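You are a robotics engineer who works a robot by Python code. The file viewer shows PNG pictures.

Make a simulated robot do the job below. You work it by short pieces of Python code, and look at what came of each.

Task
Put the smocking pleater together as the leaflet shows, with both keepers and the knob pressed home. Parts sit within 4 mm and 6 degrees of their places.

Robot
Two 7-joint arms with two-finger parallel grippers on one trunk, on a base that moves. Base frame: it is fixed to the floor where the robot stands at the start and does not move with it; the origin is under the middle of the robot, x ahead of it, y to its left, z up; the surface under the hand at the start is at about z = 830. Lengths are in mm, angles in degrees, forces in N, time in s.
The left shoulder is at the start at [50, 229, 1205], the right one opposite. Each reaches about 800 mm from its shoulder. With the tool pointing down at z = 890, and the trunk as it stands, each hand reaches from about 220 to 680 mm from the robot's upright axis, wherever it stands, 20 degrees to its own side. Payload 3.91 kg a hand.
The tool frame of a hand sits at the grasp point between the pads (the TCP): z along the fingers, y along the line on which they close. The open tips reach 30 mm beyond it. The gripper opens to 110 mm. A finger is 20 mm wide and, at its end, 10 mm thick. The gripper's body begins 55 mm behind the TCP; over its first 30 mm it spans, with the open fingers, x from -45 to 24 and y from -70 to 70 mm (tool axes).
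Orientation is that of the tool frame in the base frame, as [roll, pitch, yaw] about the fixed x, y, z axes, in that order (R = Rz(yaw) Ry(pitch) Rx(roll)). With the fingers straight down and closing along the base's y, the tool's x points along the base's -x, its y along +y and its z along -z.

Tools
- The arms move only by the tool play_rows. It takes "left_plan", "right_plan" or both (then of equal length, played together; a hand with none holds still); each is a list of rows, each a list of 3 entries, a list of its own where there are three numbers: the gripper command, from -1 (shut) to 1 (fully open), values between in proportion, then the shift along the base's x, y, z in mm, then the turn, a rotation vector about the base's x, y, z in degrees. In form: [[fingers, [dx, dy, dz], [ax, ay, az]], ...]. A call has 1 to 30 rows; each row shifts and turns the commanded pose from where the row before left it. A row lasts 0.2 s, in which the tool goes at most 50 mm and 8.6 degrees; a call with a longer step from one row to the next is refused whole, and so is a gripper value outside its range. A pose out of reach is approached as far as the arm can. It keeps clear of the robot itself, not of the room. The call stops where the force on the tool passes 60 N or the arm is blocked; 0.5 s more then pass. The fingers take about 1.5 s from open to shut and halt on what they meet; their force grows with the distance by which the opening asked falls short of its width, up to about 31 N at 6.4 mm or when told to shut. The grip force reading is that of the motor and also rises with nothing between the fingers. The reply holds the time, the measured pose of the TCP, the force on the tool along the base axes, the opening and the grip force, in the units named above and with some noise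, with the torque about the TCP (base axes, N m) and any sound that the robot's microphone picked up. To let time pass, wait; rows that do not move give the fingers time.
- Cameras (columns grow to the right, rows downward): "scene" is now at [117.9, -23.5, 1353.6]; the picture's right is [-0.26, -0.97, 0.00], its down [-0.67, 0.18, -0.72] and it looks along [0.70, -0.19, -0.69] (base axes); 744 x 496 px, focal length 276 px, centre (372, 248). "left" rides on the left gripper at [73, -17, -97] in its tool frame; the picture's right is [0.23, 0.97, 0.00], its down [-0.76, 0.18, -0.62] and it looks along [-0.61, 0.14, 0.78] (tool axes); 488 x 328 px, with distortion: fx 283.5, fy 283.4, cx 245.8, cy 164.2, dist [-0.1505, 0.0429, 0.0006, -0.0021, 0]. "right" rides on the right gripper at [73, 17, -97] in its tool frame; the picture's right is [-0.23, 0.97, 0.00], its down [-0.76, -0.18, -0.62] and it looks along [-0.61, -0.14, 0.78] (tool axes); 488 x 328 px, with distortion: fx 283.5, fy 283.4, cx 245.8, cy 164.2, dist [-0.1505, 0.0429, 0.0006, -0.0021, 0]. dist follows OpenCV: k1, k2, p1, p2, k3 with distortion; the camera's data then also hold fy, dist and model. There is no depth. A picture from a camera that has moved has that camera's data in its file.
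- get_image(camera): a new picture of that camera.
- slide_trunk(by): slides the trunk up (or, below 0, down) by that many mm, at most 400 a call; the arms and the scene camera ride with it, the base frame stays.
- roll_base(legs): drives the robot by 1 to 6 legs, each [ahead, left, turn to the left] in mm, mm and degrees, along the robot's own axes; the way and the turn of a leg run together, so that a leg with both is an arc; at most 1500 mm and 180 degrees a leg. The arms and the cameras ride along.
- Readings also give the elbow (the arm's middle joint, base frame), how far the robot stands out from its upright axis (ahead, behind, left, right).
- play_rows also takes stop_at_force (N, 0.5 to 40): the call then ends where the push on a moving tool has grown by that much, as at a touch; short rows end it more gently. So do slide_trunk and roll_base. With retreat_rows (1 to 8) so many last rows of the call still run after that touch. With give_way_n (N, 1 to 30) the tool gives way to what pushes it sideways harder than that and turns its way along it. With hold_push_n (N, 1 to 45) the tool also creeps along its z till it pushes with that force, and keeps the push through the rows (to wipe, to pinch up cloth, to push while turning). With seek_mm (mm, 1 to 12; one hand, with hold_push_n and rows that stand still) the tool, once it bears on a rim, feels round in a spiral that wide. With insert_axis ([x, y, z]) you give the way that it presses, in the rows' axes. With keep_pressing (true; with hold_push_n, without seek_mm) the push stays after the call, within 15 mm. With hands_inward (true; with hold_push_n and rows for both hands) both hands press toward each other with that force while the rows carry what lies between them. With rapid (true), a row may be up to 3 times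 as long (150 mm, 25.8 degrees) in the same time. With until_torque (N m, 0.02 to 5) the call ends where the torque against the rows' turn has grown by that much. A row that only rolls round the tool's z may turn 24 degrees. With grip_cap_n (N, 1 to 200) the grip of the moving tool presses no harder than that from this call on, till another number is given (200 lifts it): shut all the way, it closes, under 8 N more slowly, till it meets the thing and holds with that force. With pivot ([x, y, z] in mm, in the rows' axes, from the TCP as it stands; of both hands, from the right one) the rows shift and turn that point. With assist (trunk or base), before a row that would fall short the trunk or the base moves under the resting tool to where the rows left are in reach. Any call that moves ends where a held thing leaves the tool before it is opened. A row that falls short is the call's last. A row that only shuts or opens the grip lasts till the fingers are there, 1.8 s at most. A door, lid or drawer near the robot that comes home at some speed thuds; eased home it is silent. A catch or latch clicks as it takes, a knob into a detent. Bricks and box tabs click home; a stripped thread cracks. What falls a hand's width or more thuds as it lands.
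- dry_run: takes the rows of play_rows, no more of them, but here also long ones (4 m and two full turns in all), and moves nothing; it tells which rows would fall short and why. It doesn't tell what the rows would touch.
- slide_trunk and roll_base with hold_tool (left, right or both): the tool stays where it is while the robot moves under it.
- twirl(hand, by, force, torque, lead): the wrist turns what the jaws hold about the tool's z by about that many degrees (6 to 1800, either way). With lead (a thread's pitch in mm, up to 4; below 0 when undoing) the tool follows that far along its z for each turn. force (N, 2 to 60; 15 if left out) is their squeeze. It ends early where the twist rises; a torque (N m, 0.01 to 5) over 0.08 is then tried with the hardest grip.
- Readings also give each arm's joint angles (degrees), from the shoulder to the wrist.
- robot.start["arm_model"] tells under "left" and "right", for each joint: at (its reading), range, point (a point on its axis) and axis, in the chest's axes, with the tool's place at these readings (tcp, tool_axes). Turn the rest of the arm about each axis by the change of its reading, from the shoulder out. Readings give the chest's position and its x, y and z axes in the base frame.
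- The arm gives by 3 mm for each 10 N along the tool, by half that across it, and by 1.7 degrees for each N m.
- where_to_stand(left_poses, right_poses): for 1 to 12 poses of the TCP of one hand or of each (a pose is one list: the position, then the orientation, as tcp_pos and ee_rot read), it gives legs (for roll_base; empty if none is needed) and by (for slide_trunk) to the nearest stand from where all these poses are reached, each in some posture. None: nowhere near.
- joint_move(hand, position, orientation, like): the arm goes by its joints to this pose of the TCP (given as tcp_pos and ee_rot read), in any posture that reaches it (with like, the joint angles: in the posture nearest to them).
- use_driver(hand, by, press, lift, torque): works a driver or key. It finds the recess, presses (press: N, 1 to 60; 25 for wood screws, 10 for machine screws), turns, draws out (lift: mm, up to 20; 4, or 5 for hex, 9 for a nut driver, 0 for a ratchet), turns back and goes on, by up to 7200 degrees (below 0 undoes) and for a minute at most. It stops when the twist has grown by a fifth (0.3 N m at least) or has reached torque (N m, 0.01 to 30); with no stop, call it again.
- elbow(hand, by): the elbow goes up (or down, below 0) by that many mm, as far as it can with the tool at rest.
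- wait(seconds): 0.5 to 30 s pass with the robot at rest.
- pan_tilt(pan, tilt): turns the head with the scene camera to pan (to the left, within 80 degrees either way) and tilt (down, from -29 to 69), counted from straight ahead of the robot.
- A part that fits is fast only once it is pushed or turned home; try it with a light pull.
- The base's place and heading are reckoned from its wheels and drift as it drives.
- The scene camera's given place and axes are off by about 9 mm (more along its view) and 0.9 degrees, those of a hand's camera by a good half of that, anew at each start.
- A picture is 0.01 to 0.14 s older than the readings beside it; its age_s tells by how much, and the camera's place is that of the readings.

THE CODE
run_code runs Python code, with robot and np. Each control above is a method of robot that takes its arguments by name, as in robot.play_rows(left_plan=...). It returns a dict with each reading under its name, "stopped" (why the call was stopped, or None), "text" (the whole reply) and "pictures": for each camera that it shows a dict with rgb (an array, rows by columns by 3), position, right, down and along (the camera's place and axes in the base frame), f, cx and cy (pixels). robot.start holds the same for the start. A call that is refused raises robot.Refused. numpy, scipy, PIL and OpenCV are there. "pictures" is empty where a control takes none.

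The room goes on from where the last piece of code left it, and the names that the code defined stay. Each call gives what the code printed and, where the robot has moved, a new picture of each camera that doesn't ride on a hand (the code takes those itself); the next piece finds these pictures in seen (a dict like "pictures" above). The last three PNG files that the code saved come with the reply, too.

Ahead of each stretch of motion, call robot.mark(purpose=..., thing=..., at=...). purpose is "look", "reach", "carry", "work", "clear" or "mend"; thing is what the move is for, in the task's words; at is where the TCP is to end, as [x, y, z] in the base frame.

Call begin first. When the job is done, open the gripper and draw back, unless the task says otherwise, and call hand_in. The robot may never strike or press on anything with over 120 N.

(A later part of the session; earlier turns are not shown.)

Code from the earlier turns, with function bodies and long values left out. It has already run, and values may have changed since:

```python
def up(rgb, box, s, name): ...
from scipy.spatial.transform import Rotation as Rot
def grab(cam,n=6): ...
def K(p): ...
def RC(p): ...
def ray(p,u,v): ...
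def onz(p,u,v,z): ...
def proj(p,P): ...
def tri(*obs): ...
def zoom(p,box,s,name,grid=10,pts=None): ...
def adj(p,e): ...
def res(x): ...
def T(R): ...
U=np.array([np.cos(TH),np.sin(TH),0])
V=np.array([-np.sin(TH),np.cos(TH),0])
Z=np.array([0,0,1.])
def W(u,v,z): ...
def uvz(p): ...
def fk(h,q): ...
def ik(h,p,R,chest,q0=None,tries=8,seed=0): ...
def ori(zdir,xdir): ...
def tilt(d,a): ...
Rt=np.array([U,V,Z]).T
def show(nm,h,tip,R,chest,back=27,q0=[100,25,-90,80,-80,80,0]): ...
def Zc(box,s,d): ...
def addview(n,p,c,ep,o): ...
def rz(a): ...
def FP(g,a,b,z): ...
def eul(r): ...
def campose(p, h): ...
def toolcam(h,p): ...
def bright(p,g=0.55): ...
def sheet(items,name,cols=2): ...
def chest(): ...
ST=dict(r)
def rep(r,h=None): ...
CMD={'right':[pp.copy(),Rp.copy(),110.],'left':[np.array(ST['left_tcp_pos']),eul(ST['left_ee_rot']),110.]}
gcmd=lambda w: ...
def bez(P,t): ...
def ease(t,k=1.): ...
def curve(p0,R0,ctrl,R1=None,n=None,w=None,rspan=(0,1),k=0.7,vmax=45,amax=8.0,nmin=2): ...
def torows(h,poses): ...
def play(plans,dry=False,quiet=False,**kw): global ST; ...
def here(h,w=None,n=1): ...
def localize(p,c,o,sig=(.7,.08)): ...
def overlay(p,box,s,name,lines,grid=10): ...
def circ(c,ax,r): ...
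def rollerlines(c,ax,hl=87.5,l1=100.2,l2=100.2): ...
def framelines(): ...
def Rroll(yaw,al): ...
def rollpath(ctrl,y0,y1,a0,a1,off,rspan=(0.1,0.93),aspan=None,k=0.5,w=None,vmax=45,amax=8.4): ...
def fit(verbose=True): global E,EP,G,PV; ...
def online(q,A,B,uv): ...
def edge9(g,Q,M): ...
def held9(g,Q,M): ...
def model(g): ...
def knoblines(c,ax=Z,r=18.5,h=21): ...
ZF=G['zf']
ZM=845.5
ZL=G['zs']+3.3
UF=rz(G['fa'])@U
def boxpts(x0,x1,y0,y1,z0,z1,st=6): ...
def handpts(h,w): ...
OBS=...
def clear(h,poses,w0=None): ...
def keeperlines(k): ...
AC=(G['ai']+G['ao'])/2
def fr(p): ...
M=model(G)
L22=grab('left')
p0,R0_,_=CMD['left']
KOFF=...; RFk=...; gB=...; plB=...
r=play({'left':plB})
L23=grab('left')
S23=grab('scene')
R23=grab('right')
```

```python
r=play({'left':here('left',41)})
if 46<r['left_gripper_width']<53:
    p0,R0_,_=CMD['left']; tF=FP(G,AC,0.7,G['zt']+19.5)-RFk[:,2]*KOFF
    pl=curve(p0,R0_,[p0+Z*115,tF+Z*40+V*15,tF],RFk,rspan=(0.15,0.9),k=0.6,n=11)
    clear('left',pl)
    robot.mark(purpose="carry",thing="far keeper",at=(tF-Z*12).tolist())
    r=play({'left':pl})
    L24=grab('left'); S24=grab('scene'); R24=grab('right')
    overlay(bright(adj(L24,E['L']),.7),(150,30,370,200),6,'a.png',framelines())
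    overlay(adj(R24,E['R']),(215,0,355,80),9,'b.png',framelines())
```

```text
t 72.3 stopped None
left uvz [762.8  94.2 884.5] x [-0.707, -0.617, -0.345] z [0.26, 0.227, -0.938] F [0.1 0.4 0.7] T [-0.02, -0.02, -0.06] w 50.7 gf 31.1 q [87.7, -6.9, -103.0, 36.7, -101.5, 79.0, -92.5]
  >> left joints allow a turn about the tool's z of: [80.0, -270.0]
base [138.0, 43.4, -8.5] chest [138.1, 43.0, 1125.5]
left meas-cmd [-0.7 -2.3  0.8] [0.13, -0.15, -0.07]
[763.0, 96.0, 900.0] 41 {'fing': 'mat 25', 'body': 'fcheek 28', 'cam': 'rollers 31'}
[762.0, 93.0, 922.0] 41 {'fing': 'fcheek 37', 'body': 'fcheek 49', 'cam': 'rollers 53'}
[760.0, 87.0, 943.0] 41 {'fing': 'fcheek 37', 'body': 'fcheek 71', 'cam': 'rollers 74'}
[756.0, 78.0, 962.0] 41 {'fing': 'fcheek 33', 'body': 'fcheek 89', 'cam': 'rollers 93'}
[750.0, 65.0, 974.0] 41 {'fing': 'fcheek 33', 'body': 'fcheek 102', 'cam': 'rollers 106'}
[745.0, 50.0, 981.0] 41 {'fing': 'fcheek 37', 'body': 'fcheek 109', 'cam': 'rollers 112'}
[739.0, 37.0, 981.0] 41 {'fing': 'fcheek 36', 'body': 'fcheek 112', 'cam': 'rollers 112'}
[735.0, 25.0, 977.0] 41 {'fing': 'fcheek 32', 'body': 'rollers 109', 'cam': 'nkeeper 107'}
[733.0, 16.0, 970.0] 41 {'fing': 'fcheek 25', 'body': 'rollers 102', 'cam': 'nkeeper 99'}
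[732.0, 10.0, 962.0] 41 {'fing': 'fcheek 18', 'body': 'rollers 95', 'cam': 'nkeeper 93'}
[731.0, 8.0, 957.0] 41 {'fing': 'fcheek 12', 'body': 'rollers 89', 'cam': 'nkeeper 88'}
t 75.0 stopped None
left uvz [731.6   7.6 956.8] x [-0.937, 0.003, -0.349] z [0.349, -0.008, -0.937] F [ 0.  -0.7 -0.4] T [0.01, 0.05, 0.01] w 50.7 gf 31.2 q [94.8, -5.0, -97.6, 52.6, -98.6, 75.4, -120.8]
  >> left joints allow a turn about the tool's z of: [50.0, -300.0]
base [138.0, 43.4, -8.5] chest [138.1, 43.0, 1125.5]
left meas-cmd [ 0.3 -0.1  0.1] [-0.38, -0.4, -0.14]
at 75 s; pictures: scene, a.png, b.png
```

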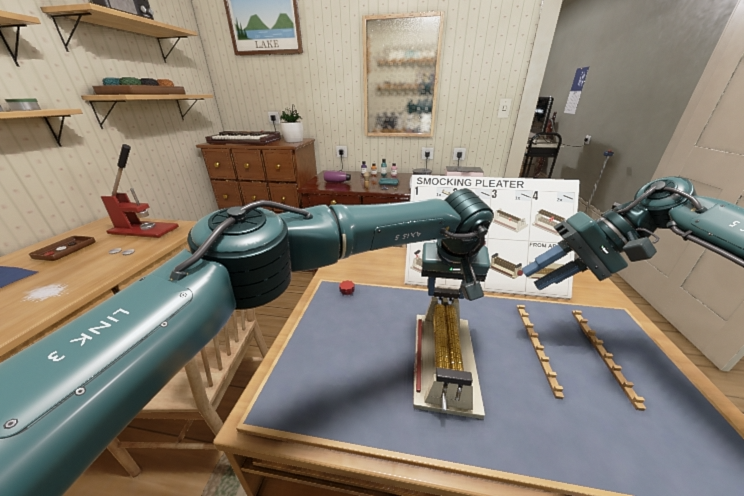

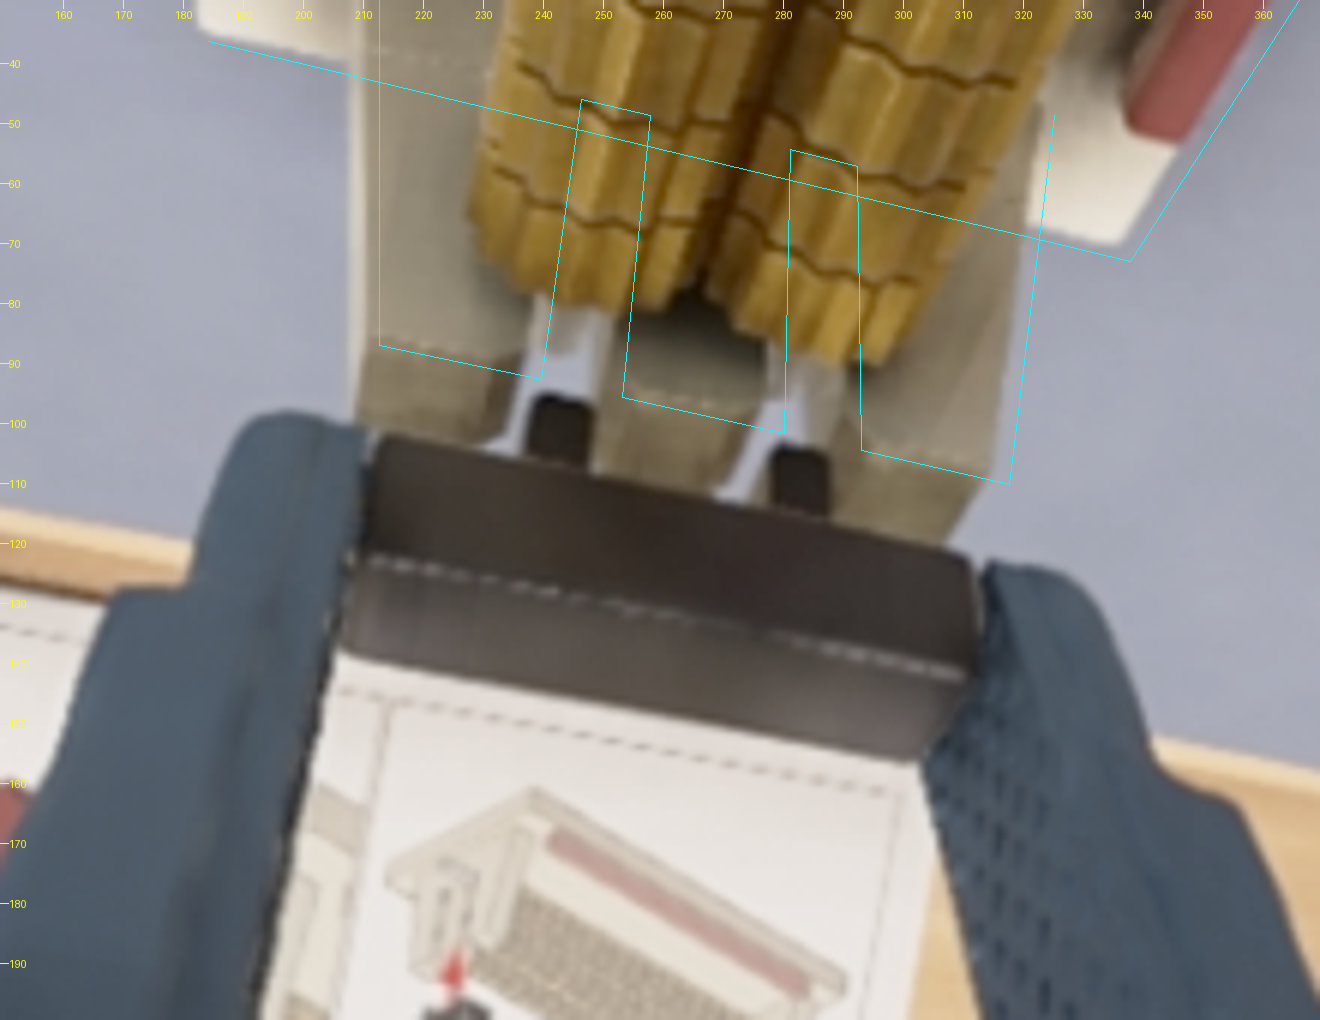

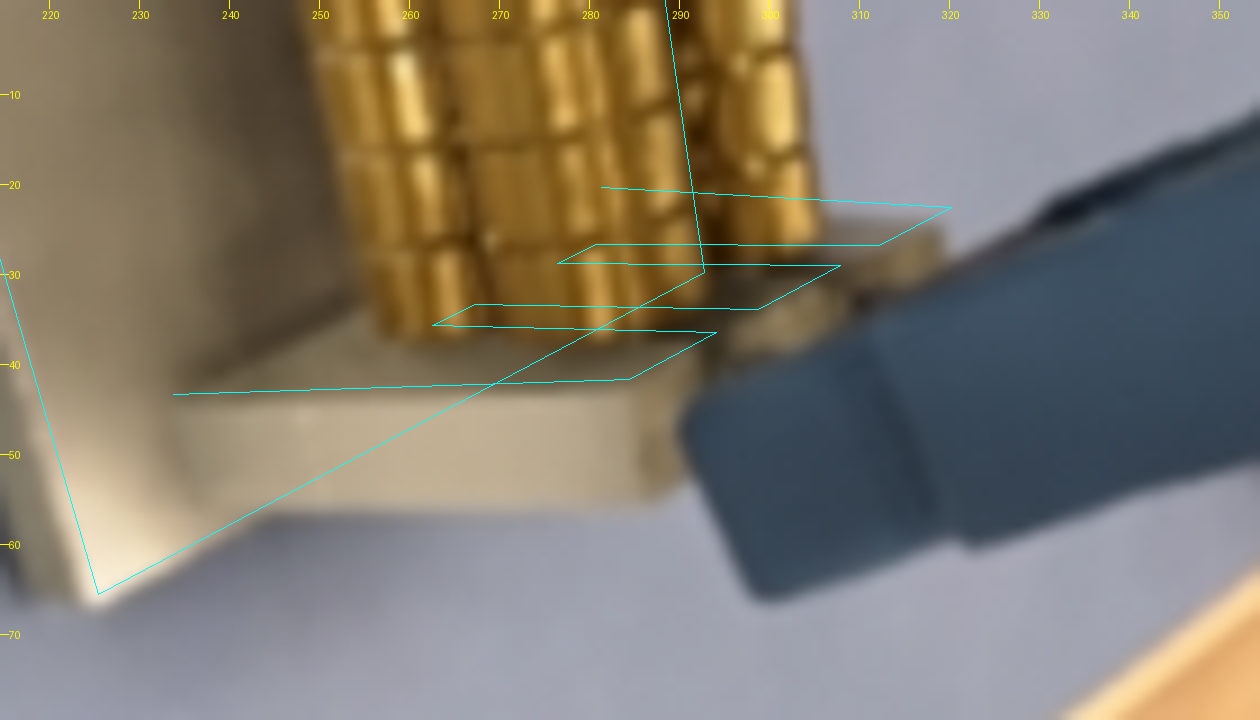

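```python
o=Zc((150,30),6,{'bFR':(198,30),'bFL':(1118,247),'FitR':(364,350),'FitL':(987,470)})
q=localize(L24,'L',o,(1.2,.15))
print(proj(q,[M[k] for k in o])-np.array(list(o.values())), uvz(q['position']-adj(L24,E['L'])['position']))
dz=(q['position']-adj(L24,E['L'])['position'])[2]
ztop=865.5+(956.8-884.3)+dz; print('keeper top',ztop)
k=Zc((150,30),6,{'fr':(340,652),'fl':(915,765),'nl':(972,680),'nr':(352,553),'nlb':(975,553),'nrb':(380,432),'legR':(561,395),'legL':(800,445)})
for n,uv in k.items():
    z={'nlb':ztop-12,'nrb':ztop-12,'legR':ztop-20,'legL':ztop-20}.get(n,ztop)
    print(n,fr(onz(q,*uv,z)))
```

```text
[[-0.4  1. ]
 [-0.3  0.6]
 [-0.1 -1.9]
 [ 0.7  0.8]] [-1.2  1.4  0.5]
keeper top 938.4938613353415
fr [100.3 -25.2 938.5]
fl [100.8  25.2 938.5]
nl [ 87.4  24.9 938.5]
nr [ 87.  -25.5 938.5]
nlb [ 85.8  25.  926.5]
nrb [ 86.2 -25.2 926.5]
legR [ 86.2 -11.2 918.5]
legL [ 86.    9.6 918.5]
at 75 s; pictures: none, as the robot has not moved
```

```python
p0,R0_,_=CMD['left']; top=p0+V*0.5+U*0.5-Z*2; tg=top-Z*17
robot.mark(purpose="work",thing="far keeper",at=(top-Z*10).tolist())
pl=[(top,R0_,None)]+[(top+(tg-top)*i/9,R0_,None) for i in range(1,10)]
r=play({'left':pl},stop_at_force=18)
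if r['stopped']: CMD['left'][0]=np.array([*tg[:2],r['left_tcp_pos'][2]]); CMD['left'][1]=R0_
L25=grab('left'); S25=grab('scene'); R25=grab('right')
overlay(bright(adj(L25,E['L']),.7),(150,30,370,200),6,'a.png',framelines())
overlay(adj(R25,E['R']),(215,0,355,80),9,'b.png',framelines())
```

```text
t 77.2 stopped None
left uvz [730.4   7.4 946.9] x [-0.938, 0.003, -0.347] z [0.347, -0.003, -0.938] F [-3.1  1.5 14.1] T [0.08, 0.18, -0.01] w 50.7 gf 30.6 q [93.8, -5.2, -98.2, 52.5, -99.1, 74.7, -120.5]
  >> left joints allow a turn about the tool's z of: [50.0, -300.0]
  >> heard: snap
base [138.0, 43.4, -8.5] chest [137.6, 43.5, 1126.8]
left meas-cmd [-1.4 -0.9  9.2] [-0.09, -0.3, -0.04]
at 77 s; pictures: scene, a.png, b.png
```

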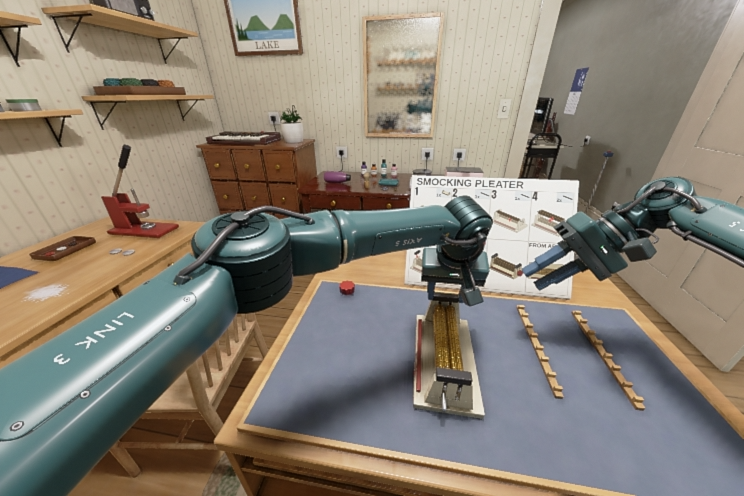

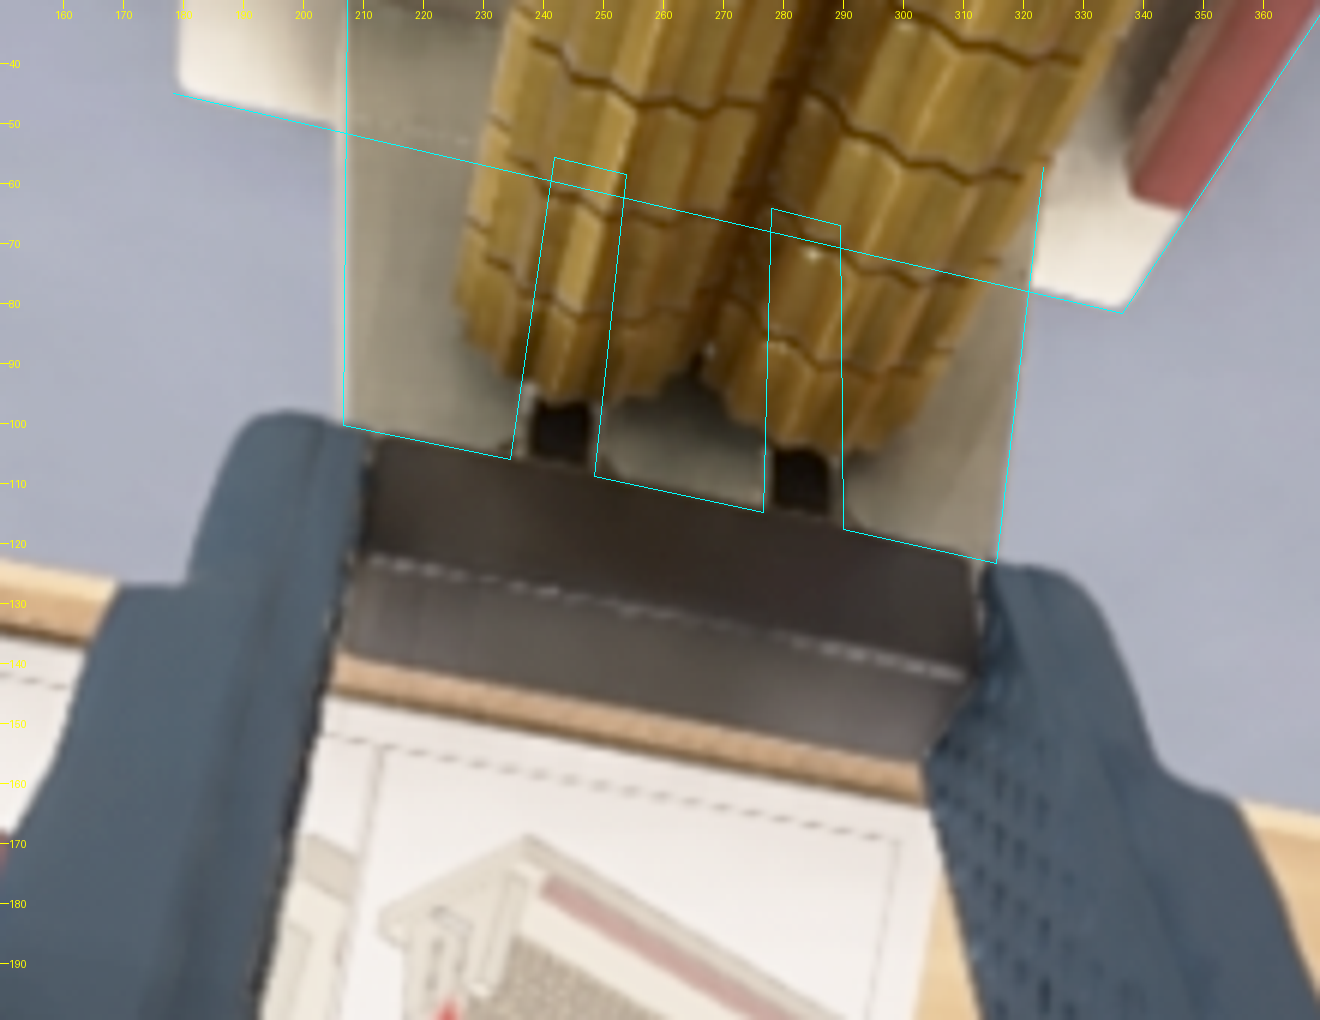

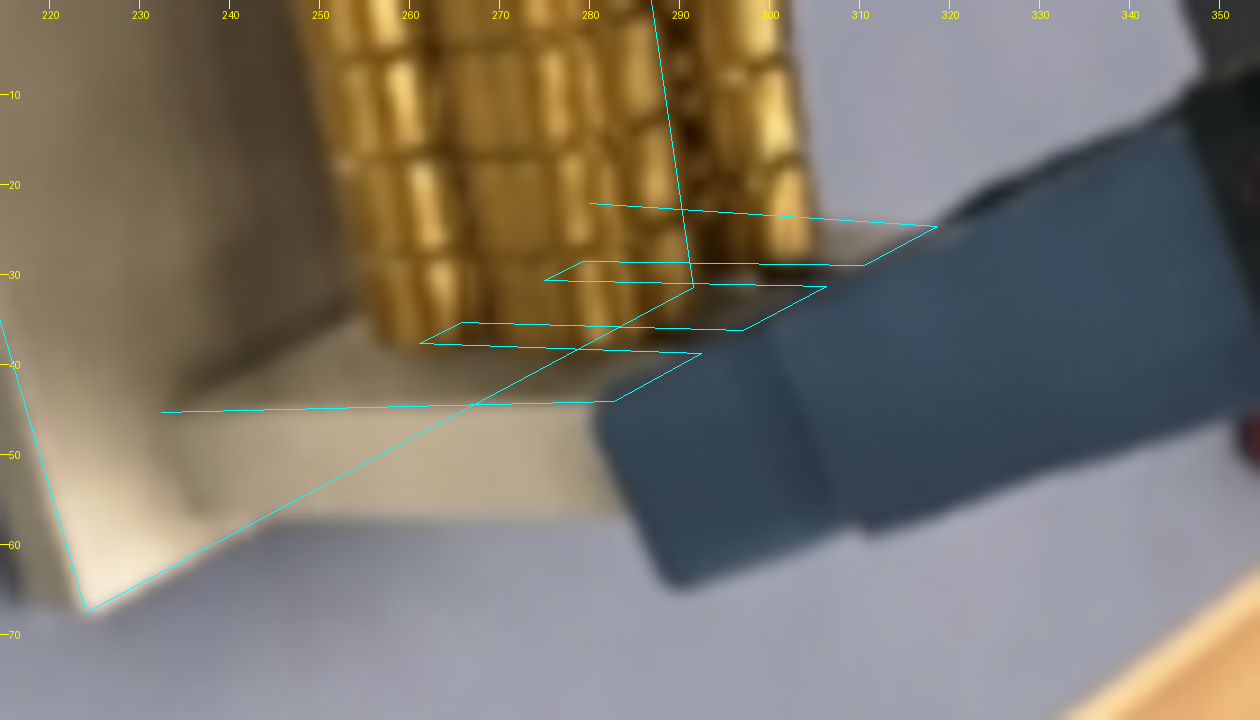

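```python
p0,R0_,_=CMD['left']
robot.mark(purpose="work",thing="far keeper",at=(p0+Z*12).tolist())
r=play({'left':[(p0+Z*5,R0_,None),(p0+Z*9.5,R0_,None),(p0+Z*12,R0_,None),(p0+Z*12,R0_,None),(p0+Z*12,R0_,None)]})
L26=grab('left')
overlay(bright(adj(L26,E['L']),.7),(150,30,370,200),6,'a.png',framelines())
OBS['fkeeper']=(87,101.5,-26,26,G['zt'],G['zt']+12)
KN=W(G['nu'],G['nv'],G['nz']); AL=45
dK=rz(-45)@U; RK=ori(tilt(dK,AL),dK); NOFF=ZF-9.5
gK=KN-Z*4.1-RK[:,2]*NOFF
p0,R0_,_=CMD['left']
plK=curve(p0,R0_,[p0+Z*90+V*20,gK-RK[:,2]*70+Z*110,gK],RK,rspan=(0.07,0.88),k=0.35,w=60,amax=8.5)
clear('left',plK,64)
play({'left':plK},dry=True)
RI=ori(tilt(UF,AL),-UF)
tI=FP(G,-120.3-8-15.9,10,ZL)-RI[:,2]*NOFF
print(uvz(tI)); print(ik('left',gK,RK,chest(),[81,28,-97,65,-131,45,0],1)[0]); print(ik('left',tI,RI,chest(),[92,2,-109,120,-136,96,-58],1)[0])
print(robot.where_to_stand(left_poses=[[*tI,*T(RI)],[*gK,*T(RK)]])['text'])
clear('left',[(tI,RI,38),(tI+UF*27,RI,38),(tI+UF*27,RI,52)])
```

```text
t 78.3 stopped None
left uvz [730.9   7.9 949.5] x [-0.938, 0.003, -0.345] z [0.345, -0.008, -0.938] F [-0.9 -1.9 -0.2] T [-0.08, -0.0, -0.05] w 50.7 gf 30.8 q [94.2, -4.8, -97.9, 52.9, -98.8, 74.9, -120.6]
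  >> left joints allow a turn about the tool's z of: [50.0, -300.0]
  >> heard: pop
base [138.0, 43.4, -8.5] chest [137.0, 42.7, 1126.1]
left meas-cmd [-0.9 -0.3 -0.2] [-0.38, -0.2, -0.14]
[732.0, 10.0, 957.0] 60 {'fing': 'fkeeper 1', 'body': 'fkeeper 84', 'cam': 'rollers 88'}
[732.0, 14.0, 964.0] 60 {'fing': 'fkeeper 8', 'body': 'fkeeper 91', 'cam': 'nkeeper 95'}
[733.0, 19.0, 972.0] 60 {'fing': 'fkeeper 17', 'body': 'fkeeper 98', 'cam': 'nkeeper 103'}
[734.0, 26.0, 979.0] 60 {'fing': 'fkeeper 26', 'body': 'fkeeper 105', 'cam': 'nkeeper 113'}
[735.0, 35.0, 986.0] 60 {'fing': 'fkeeper 35', 'body': 'fkeeper 112', 'cam': 'nkeeper 124'}
[737.0, 46.0, 993.0] 60 {'fing': 'fkeeper 43', 'body': 'fkeeper 119', 'cam': 'nkeeper 136'}
[739.0, 59.0, 998.0] 60 {'fing': 'fkeeper 51', 'body': 'fkeeper 126', 'cam': 'rollers 147'}
[742.0, 73.0, 1003.0] 60 {'fing': 'fkeeper 58', 'body': 'fkeeper 133', 'cam': 'rollers 157'}
[745.0, 89.0, 1006.0] 60 {'fing': 'fkeeper 68', 'body': 'fkeeper 141', 'cam': 'fkeeper 165'}
[749.0, 106.0, 1008.0] 60 {'fing': 'fkeeper 81', 'body': 'fkeeper 150', 'cam': 'fkeeper 171'}
[753.0, 123.0, 1008.0] 60 {'fing': 'fkeeper 95', 'body': 'fkeeper 160', 'cam': 'fkeeper 178'}
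[757.0, 141.0, 1007.0] 60 {'fing': 'fcheek 109', 'body': 'fkeeper 170', 'cam': 'fkeeper 184'}
[761.0, 159.0, 1004.0] 60 {'fing': 'mat 116', 'body': 'mat 167', 'cam': 'fkeeper 190'}
[766.0, 176.0, 1000.0] 60 {'fing': 'mat 112', 'body': 'mat 159', 'cam': 'fkeeper 196'}
[771.0, 192.0, 994.0] 60 {'fing': 'mat 107', 'body': 'mat 150', 'cam': 'fkeeper 204'}
[776.0, 206.0, 986.0] 60 {'fing': 'mat 101', 'body': 'mat 141', 'cam': 'fkeeper 212'}
[781.0, 219.0, 977.0] 60 {'fing': 'mat 94', 'body': 'mat 132', 'cam': 'fkeeper 219'}
[785.0, 231.0, 966.0] 60 {'fing': 'mat 85', 'body': 'mat 122', 'cam': 'mat 213'}
[790.0, 239.0, 955.0] 60 {'fing': 'mat 76', 'body': 'mat 111', 'cam': 'mat 202'}
[795.0, 246.0, 942.0] 60 {'fing': 'mat 66', 'body': 'mat 101', 'cam': 'mat 190'}
[799.0, 251.0, 929.0] 60 {'fing': 'mat 56', 'body': 'mat 90', 'cam': 'mat 177'}
[803.0, 253.0, 915.0] 60 {'fing': 'mat 42', 'body': 'mat 77', 'cam': 'mat 163'}
[806.0, 254.0, 901.0] 60 {'fing': 'mat 29', 'body': 'mat 63', 'cam': 'mat 149'}
[810.0, 253.0, 888.0] 60 {'fing': 'mat 15', 'body': 'mat 49', 'cam': 'mat 136'}
[813.0, 251.0, 875.0] 60 {'fing': 'mat 2', 'body': 'mat 37', 'cam': 'mat 123'}
25 rows every row is in reach
[487.9  17.9 891.7]
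(0.0, array([ 71.,  32., -75.,  57., -83.,  44., -33.]), array([ 497.,  373., 1042.]))
(0.0, array([  96.,   -3., -114.,  120., -133.,   93.,  -50.]), array([ 519.,  181., 1152.]))
legs: [[0.0, 0.0, -15.0]]
by: -100.0
[488.0, 18.0, 892.0] 38 {'fing': 'mat 19', 'body': 'nkeeper 73', 'cam': 'mat 104'}
[515.0, 18.0, 892.0] 38 {'fing': 'ncheek 3', 'body': 'nkeeper 51', 'cam': 'mat 85'}
[515.0, 18.0, 892.0] 52 {'fing': 'ncheek 3', 'body': 'nkeeper 51', 'cam': 'mat 85'}
at 78 s; pictures: scene, a.png
```

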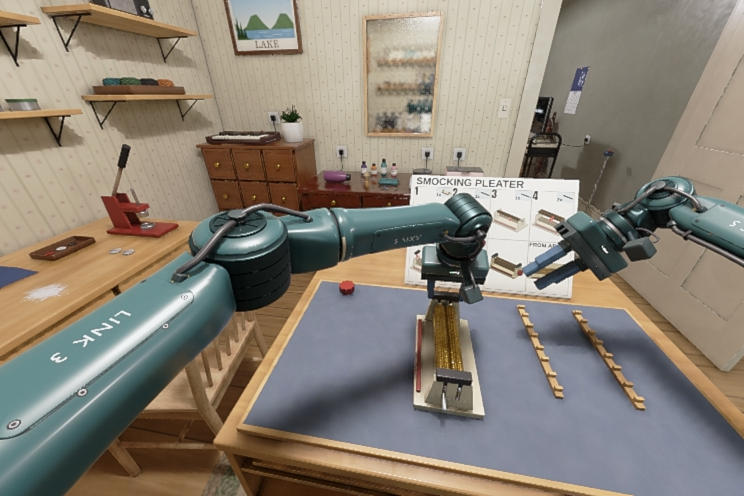

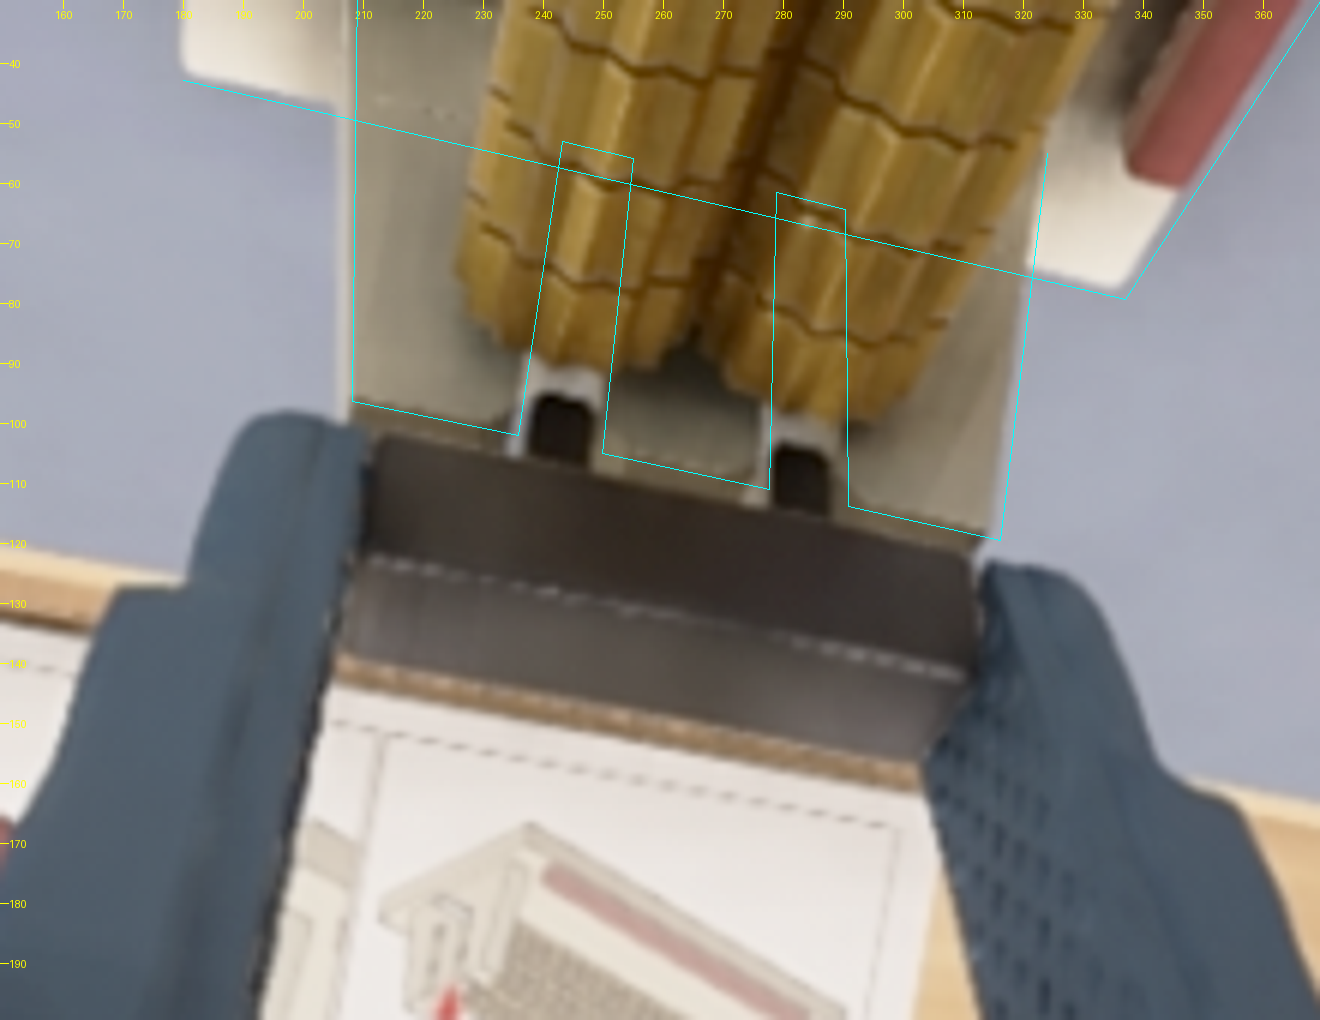

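```python
p0,R0_,_=CMD['left']; tg=p0-Z*13
robot.mark(purpose="mend",thing="far keeper",at=(p0-Z*3).tolist())
pl=[(p0+(tg-p0)*i/8,R0_,None) for i in range(1,9)]
r=play({'left':pl},stop_at_force=18)
if r['stopped']: CMD['left'][0]=np.array([*tg[:2],r['left_tcp_pos'][2]]); CMD['left'][1]=R0_
L27=grab('left')
overlay(bright(adj(L27,E['L']),.7),(150,30,370,200),6,'a.png',framelines())
print(uvz(CMD['left'][0]))
```

```text
t 80.2 stopped None
left uvz [729.6   7.4 946.2] x [-0.937, 0.002, -0.349] z [0.349, -0.002, -0.937] F [-5.1 -0.3 17.1] T [0.07, 0.12, 0.02] w 50.7 gf 30.6 q [93.8, -5.1, -98.2, 52.5, -99.2, 74.6, -120.4]
  >> left joints allow a turn about the tool's z of: [50.0, -300.0]
  >> heard: snap
base [138.0, 43.4, -8.5] chest [136.1, 43.3, 1126.1]
left meas-cmd [-2.2 -0.8  9.5] [-0.09, -0.4, 0.06]
[731.8   8.2 936.7]
at 80 s; pictures: scene, a.png
```

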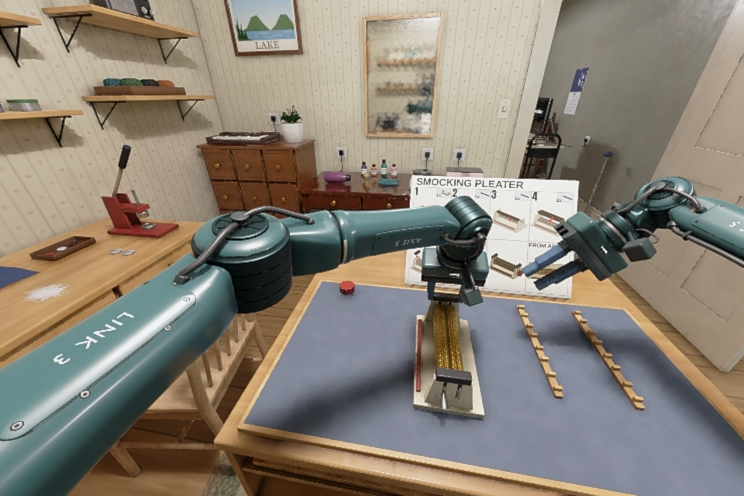

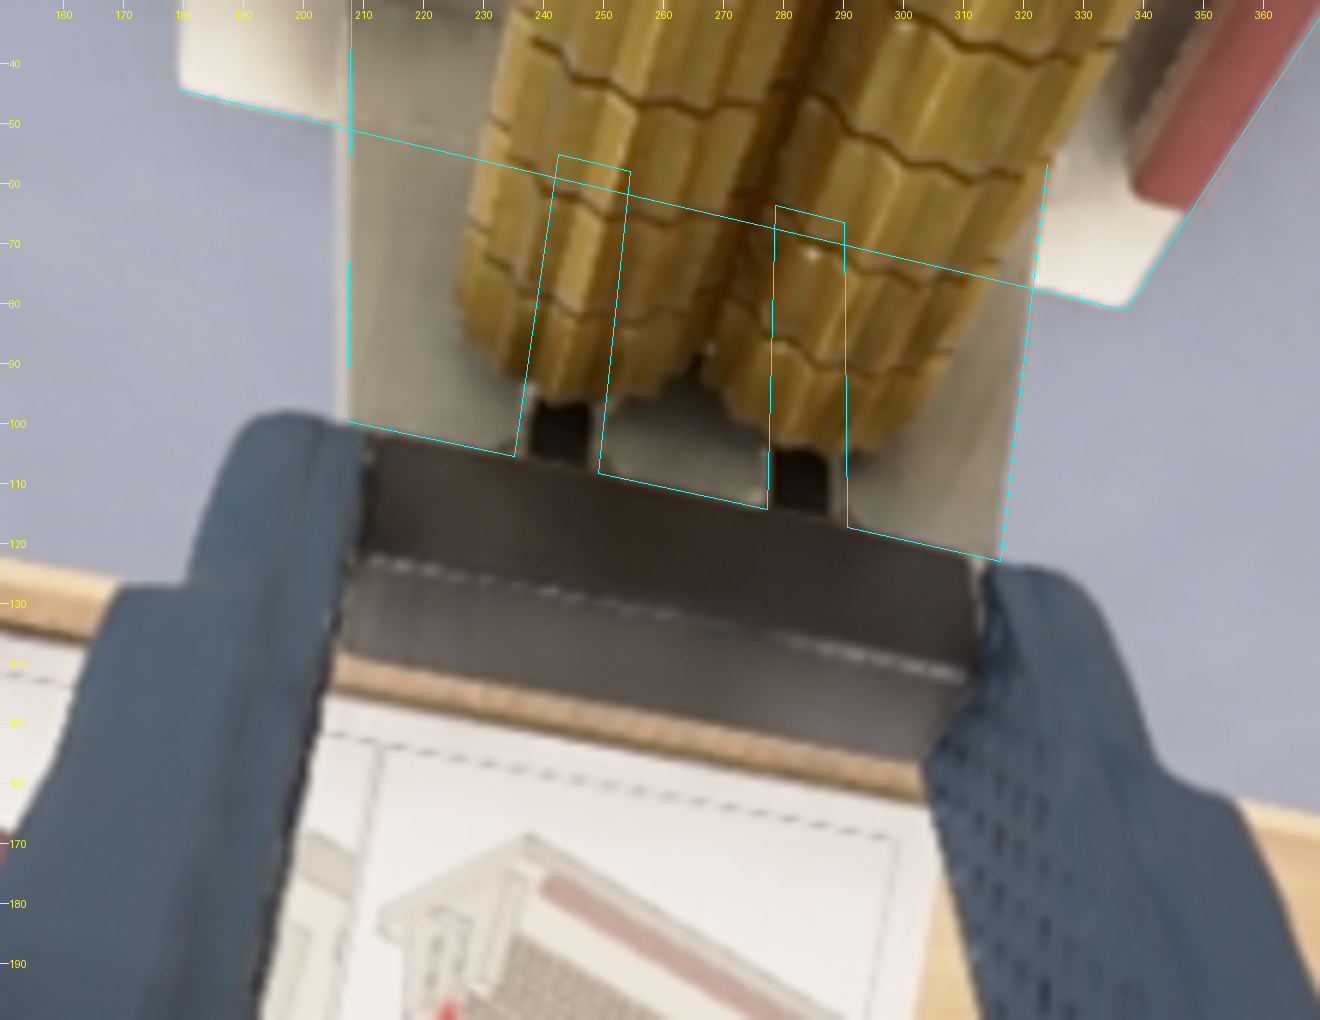

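```python
p0,R0_,_=CMD['left']
robot.mark(purpose="clear",thing="far keeper",at=(p0+Z*7).tolist())
pe=p0+Z*6.5-U*0.5
r=play({'left':[(p0+Z*3.5,R0_,None),(pe,R0_,None),(pe,R0_,63)]})
L28=grab('left'); R28=grab('right')
overlay(bright(adj(L28,E['L']),.7),(150,30,370,200),6,'a.png',framelines())
# the whole way: to the knob and on to the shaft, by my own model
p0,R0_,_=CMD['left']
plK=curve(p0,R0_,[p0+Z*95+V*5,gK-RK[:,2]*70+Z*110,gK],RK,rspan=(0.09,0.88),k=0.35,w=63,amax=8.5)
clear('left',plK[:4],63); print(len(plK))
plI=curve(gK,RK,[gK+Z*120,W(600,260,1000),tI+Z*70+V*70-U*25,tI],RI,rspan=(0.05,0.93),k=0.3,w=30,amax=8.5)
print(len(plI)); clear('left',plI)
qq=ik('left',gK,RK,chest(),[81,28,-97,65,-131,45,0],1)[0][1]
for p,R,w in plI[::2]+plI[-1:]:
    o=ik('left',p,R,chest(),qq,1)[0]; qq=o[1]; print(o[0],o[1],uvz(o[2]),'wrist',uvz(p-R[:,2]*190))
```

```text
t 81.2 stopped None
left uvz [731.8   8.8 942.4] x [-0.937, 0.002, -0.349] z [0.349, -0.002, -0.937] F [-0.7 -0.3  0.6] T [0.0, 0.04, -0.05] w 62.7 gf 0.0 q [93.7, -4.8, -98.4, 53.0, -99.3, 74.4, -120.2]
  >> left joints allow a turn about the tool's z of: [50.0, -300.0]
base [144.3, 42.6, -8.4] chest [136.9, 43.5, 1125.1]
left meas-cmd [ 0.5  0.5 -0.8] [-0.09, -0.4, 0.06]
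[731.0, 9.0, 951.0] 63 {'fing': 'fkeeper 3', 'body': 'fkeeper 78', 'cam': 'rollers 82'}
[732.0, 12.0, 959.0] 63 {'fing': 'fkeeper 2', 'body': 'fkeeper 86', 'cam': 'nkeeper 90'}
[732.0, 16.0, 967.0] 63 {'fing': 'fkeeper 10', 'body': 'fkeeper 93', 'cam': 'nkeeper 97'}
[733.0, 22.0, 975.0] 63 {'fing': 'fkeeper 20', 'body': 'fkeeper 100', 'cam': 'nkeeper 107'}
25
23
[811.0, 251.0, 890.0] 30 {'fing': 'mat 17', 'body': 'mat 51', 'cam': 'mat 138'}
[807.0, 251.0, 904.0] 30 {'fing': 'mat 31', 'body': 'mat 64', 'cam': 'mat 152'}
[800.0, 250.0, 918.0] 30 {'fing': 'mat 42', 'body': 'mat 75', 'cam': 'mat 166'}
[789.0, 250.0, 931.0] 30 {'fing': 'mat 53', 'body': 'mat 86', 'cam': 'mat 178'}
[775.0, 248.0, 943.0] 30 {'fing': 'mat 63', 'body': 'mat 95', 'cam': 'mat 188'}
[757.0, 245.0, 953.0] 30 {'fing': 'mat 71', 'body': 'mat 104', 'cam': 'mat 195'}
[737.0, 241.0, 961.0] 30 {'fing': 'mat 78', 'body': 'mat 112', 'cam': 'mat 201'}
[714.0, 235.0, 968.0] 30 {'fing': 'mat 84', 'body': 'mat 120', 'cam': 'mat 203'}
[690.0, 227.0, 972.0] 30 {'fing': 'mat 88', 'body': 'mat 126', 'cam': 'nkeeper 195'}
[664.0, 218.0, 974.0] 30 {'fing': 'mat 91', 'body': 'mat 131', 'cam': 'nkeeper 171'}
[638.0, 206.0, 975.0] 30 {'fing': 'mat 92', 'body': 'mat 136', 'cam': 'nkeeper 152'}
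[612.0, 192.0, 974.0] 30 {'fing': 'mat 90', 'body': 'mat 134', 'cam': 'nkeeper 137'}
[588.0, 176.0, 971.0] 30 {'fing': 'mat 87', 'body': 'mat 130', 'cam': 'nkeeper 125'}
[565.0, 159.0, 966.0] 30 {'fing': 'mat 83', 'body': 'mat 124', 'cam': 'nkeeper 117'}
[545.0, 141.0, 961.0] 30 {'fing': 'mat 77', 'body': 'nkeeper 107', 'cam': 'nkeeper 119'}
[527.0, 122.0, 954.0] 30 {'fing': 'ncheek 57', 'body': 'nkeeper 94', 'cam': 'nkeeper 120'}
[513.0, 104.0, 946.0] 30 {'fing': 'ncheek 39', 'body': 'nkeeper 92', 'cam': 'nkeeper 124'}
[501.0, 85.0, 937.0] 30 {'fing': 'ncheek 29', 'body': 'nkeeper 92', 'cam': 'nkeeper 132'}
[493.0, 68.0, 928.0] 30 {'fing': 'ncheek 23', 'body': 'nkeeper 91', 'cam': 'mat 131'}
[488.0, 53.0, 919.0] 30 {'fing': 'nkeeper 29', 'body': 'nkeeper 88', 'cam': 'mat 125'}
[485.0, 39.0, 910.0] 30 {'fing': 'ncheek 33', 'body': 'nkeeper 85', 'cam': 'mat 118'}
[486.0, 27.0, 900.0] 30 {'fing': 'mat 28', 'body': 'nkeeper 79', 'cam': 'mat 112'}
[488.0, 18.0, 892.0] 30 {'fing': 'mat 19', 'body': 'nkeeper 73', 'cam': 'mat 104'}
0.0 [ 72.  33. -74.  59. -85.  46. -30.] [ 434.3  447.8 1045. ] wrist [ 716.4  345.6 1024. ]
0.0 [ 75.  36. -76.  64. -87.  50. -33.] [ 432.6  458.7 1064. ] wrist [ 708.8  340.4 1058.5]
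0.0 [ 79.  39. -79.  73. -91.  54. -36.] [ 425.1  474.8 1083. ] wrist [ 688.   328.9 1091.2]
0.0 [ 83.  43. -81.  85. -97.  58. -39.] [ 414.3  492.3 1100. ] wrist [ 652.3  309.9 1116.7]
0.0 [  87.   46.  -85.   99. -103.   63.  -41.] [ 404.1  505.9 1115. ] wrist [ 604.2  282.1 1132.6]
0.0 [  91.   47.  -89.  112. -110.   68.  -42.] [ 401.8  507.6 1130. ] wrist [ 548.6  245.4 1137.8]
0.0 [  96.   43.  -96.  123. -116.   74.  -41.] [ 414.3  492.3 1150. ] wrist [ 491.6  201.9 1132.5]
0.0 [ 103.   33. -104.  130. -121.   78.  -38.] [ 440.   449.7 1179. ] wrist [ 439.3  155.1 1117.9]
0.0 [ 106.   20. -110.  131. -124.   82.  -37.] [ 464.5  382.7 1203. ] wrist [ 396.8  109.7 1096.4]
0.0 [ 105.    8. -113.  129. -127.   88.  -41.] [ 478.4  318.  1199. ] wrist [ 367.1   70.1 1070.7]
0.0 [ 103.   -1. -115.  125. -130.   91.  -47.] [ 480.7  269.8 1187. ] wrist [ 351.1   39.6 1044. ]
0.0 [ 101.   -6. -117.  120. -130.   89.  -46.] [ 480.4  245.5 1177. ] wrist [ 353.6   18.4 1026. ]
0.0 [ 101.   -6. -117.  120. -130.   89.  -46.] [ 480.4  245.5 1177. ] wrist [ 353.6   18.4 1026. ]
at 81 s; pictures: scene, a.png
```

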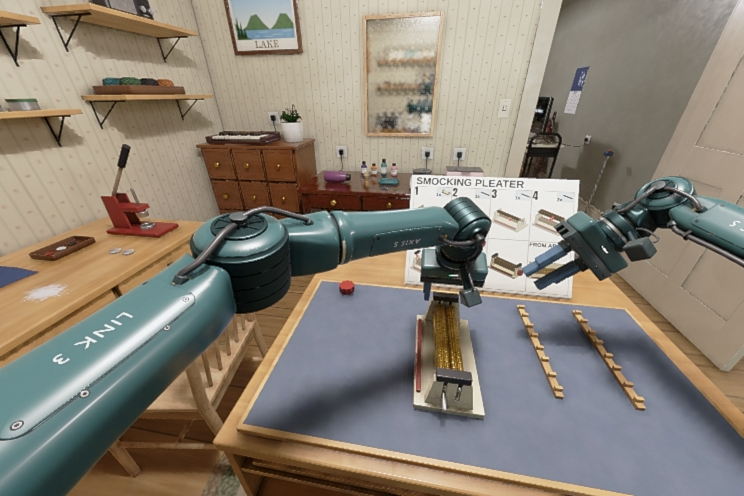

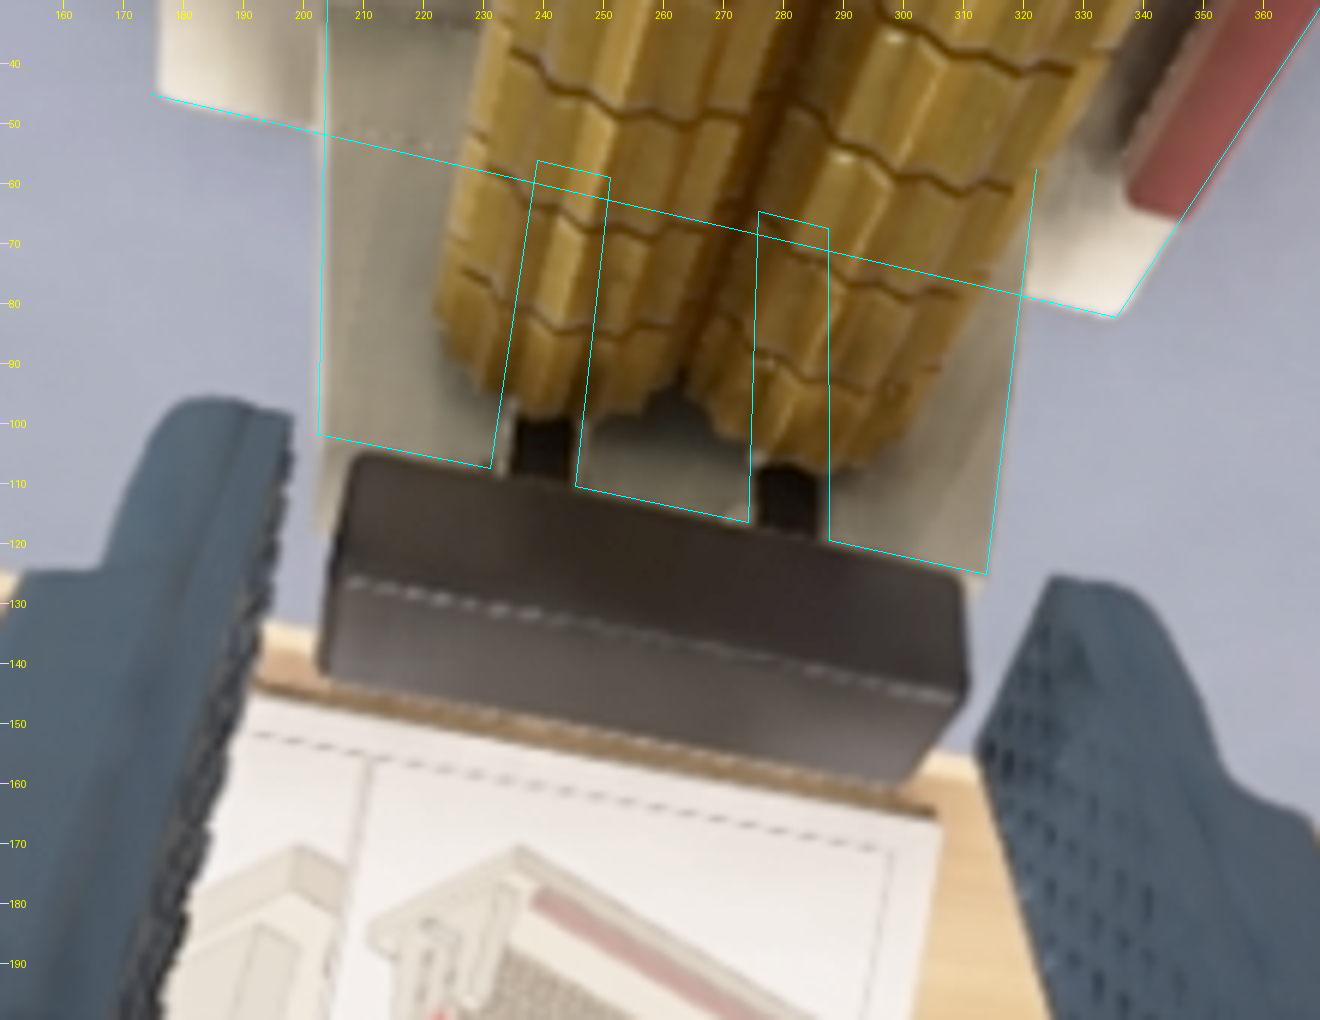

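```python
def knobplans(AL,yaw=-45,yawI=0):
    dK=rz(yaw)@U; RK=ori(tilt(dK,AL),dK); a=np.radians(AL)
    # lowest finger corner 2.5 mm above the mat, on the knob's axis
    corner=W(G['nu'],G['nv'],ZM+2.7); gK=corner-RK@np.array([-9.5,0,ZF])
    kin=RK.T@(KN-gK)  # knob's top centre in the tool frame
    RI=Rot.from_rotvec(UF*np.radians(yawI)).as_matrix()@ori(tilt(UF,90-AL),-UF)
    tI=FP(G,-120.3-8-20,10,ZL)-RI@kin
    p0,R0_,_=CMD['left']; p1=p0+Z*11
    plK=[(p1,R0_,63)]+curve(p1,R0_,[p1+Z*85+V*5,gK-RK[:,2]*70+Z*110,gK],RK,rspan=(0.03,0.88),k=0.3,w=60,amax=8.5)
    plI=curve(gK,RK,[gK+Z*120,W(600,260,1000),tI+Z*70+V*70-U*10,tI],RI,rspan=(0.05,0.93),k=0.3,w=30,amax=8.5)
    return gK,RK,kin,tI,RI,plK,plI
for AL,yi in ((45,0),(50,0),(55,0),(45,20),(50,20)):
    gK,RK,kin,tI,RI,plK,plI=knobplans(AL,-45,yi)
    print(AL,yi,uvz(tI),'wrist',uvz(tI-RI[:,2]*190),np.round(RI@RK.T@(-Z)@Rt,3))
    play({'left':plK[1::2]+plK[-1:]+plI[1::2]+plI[-1:]+[(tI+UF*28,RI,30)]},dry=True)
```

```text
45 0 [487.9  17.9 891.7] wrist [ 353.5   18.4 1026. ] [ 1. -0. -0.]
26 rows every row is in reach
50 0 [489.1  17.9 893.9] wrist [ 367.    18.3 1039.5] [ 1. -0.  0.]
26 rows every row is in reach
55 0 [490.6  17.9 896.1] wrist [ 381.6   18.3 1051.7] [ 1. -0.  0.]
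26 rows every row is in reach
45 20 [487.9  13.3 890.8] wrist [ 353.4  -32.2 1017.1] [ 1. -0. -0.]
27 rows every row is in reach
50 20 [489.1  12.5 893. ] wrist [ 366.8  -36.8 1029.8] [ 1. -0. -0.]
27 rows every row is in reach
at 81 s; pictures: scene
```

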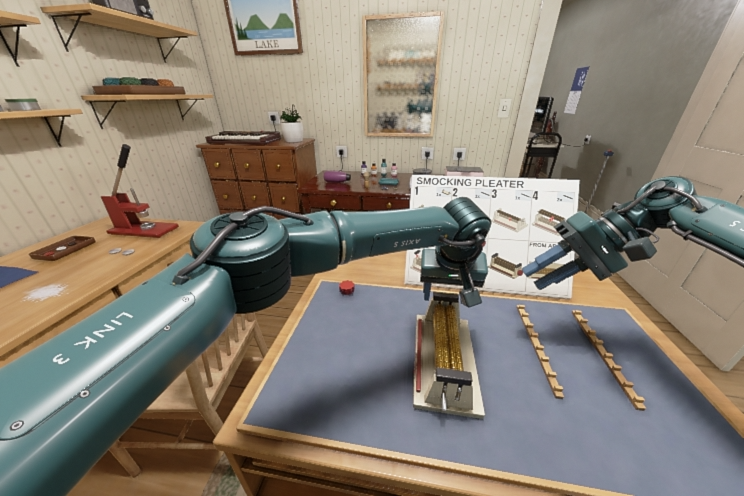

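```python
AL=48
gK,RK,kin,tI,RI,plK,plI=knobplans(AL)
p0,R0_,_=CMD['left']; p1=p0+Z*11; hK=gK+Z*26
plK=[(p1,R0_,63)]+curve(p1,R0_,[p1+Z*80+V*5,hK-RK[:,2]*40+Z*90,hK],RK,rspan=(0.03,0.95),k=0.35,w=58,amax=8.5)
clear('left',plK[:3]+plK[-2:],63)
d=play({'left':plK},dry=True)
if 'every row is in reach' in d['text']:
    robot.mark(purpose="reach",thing="knob",at=gK.tolist())
    r=play({'left':plK})
    L29=grab('left'); S29=grab('scene'); R29=grab('right')
    overlay(adj(L29,E['L']),(150,30,370,200),6,'a.png',knoblines(KN,Z,19,20))
    def kl(sa): return [([FP(G,sa*AC+a,b,G['zt']+12) for a,b in((7,25.3),(7,-25.3),(-7,-25.3),(-7,25.3),(7,25.3))],(0,255,0))]
    overlay(adj(S29,E['S']),(405,280,495,425),9,'b.png',framelines()+kl(1)+kl(-1))
    overlay(adj(R29,E['R']),(215,0,355,80),9,'c.png',framelines()+kl(1))
```

```text
[731.0, 8.0, 954.0] 63 {'fing': 'fkeeper 4', 'body': 'fkeeper 82', 'cam': 'rollers 85'}
[731.0, 9.0, 961.0] 58 {'fing': 'fkeeper 5', 'body': 'fkeeper 88', 'cam': 'nkeeper 92'}
[732.0, 13.0, 969.0] 58 {'fing': 'fkeeper 13', 'body': 'fkeeper 95', 'cam': 'nkeeper 101'}
[810.0, 253.0, 911.0] 58 {'fing': 'mat 39', 'body': 'mat 69', 'cam': 'mat 158'}
[812.0, 252.0, 900.0] 58 {'fing': 'mat 28', 'body': 'mat 58', 'cam': 'mat 147'}
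23 rows every row is in reach
t 86.2 stopped None
left uvz [812.  250.6 901.4] x [0.476, -0.471, 0.743] z [0.527, -0.524, -0.669] F [0.3 0.3 0.2] T [-0.01, 0.01, -0.02] w 58.1 gf 0.1 q [73.0, 35.0, -76.9, 60.9, -80.9, 42.1, -31.2]
  >> left joints allow a turn about the tool's z of: [140.0, -210.0]
base [144.2, 42.6, -8.4] chest [136.9, 43.7, 1125.3]
left meas-cmd [ 0.4 -0.9  1.1] [-0.05, 0.05, 0.23]
at 86 s; pictures: scene, a.png, b.png, c.png
```

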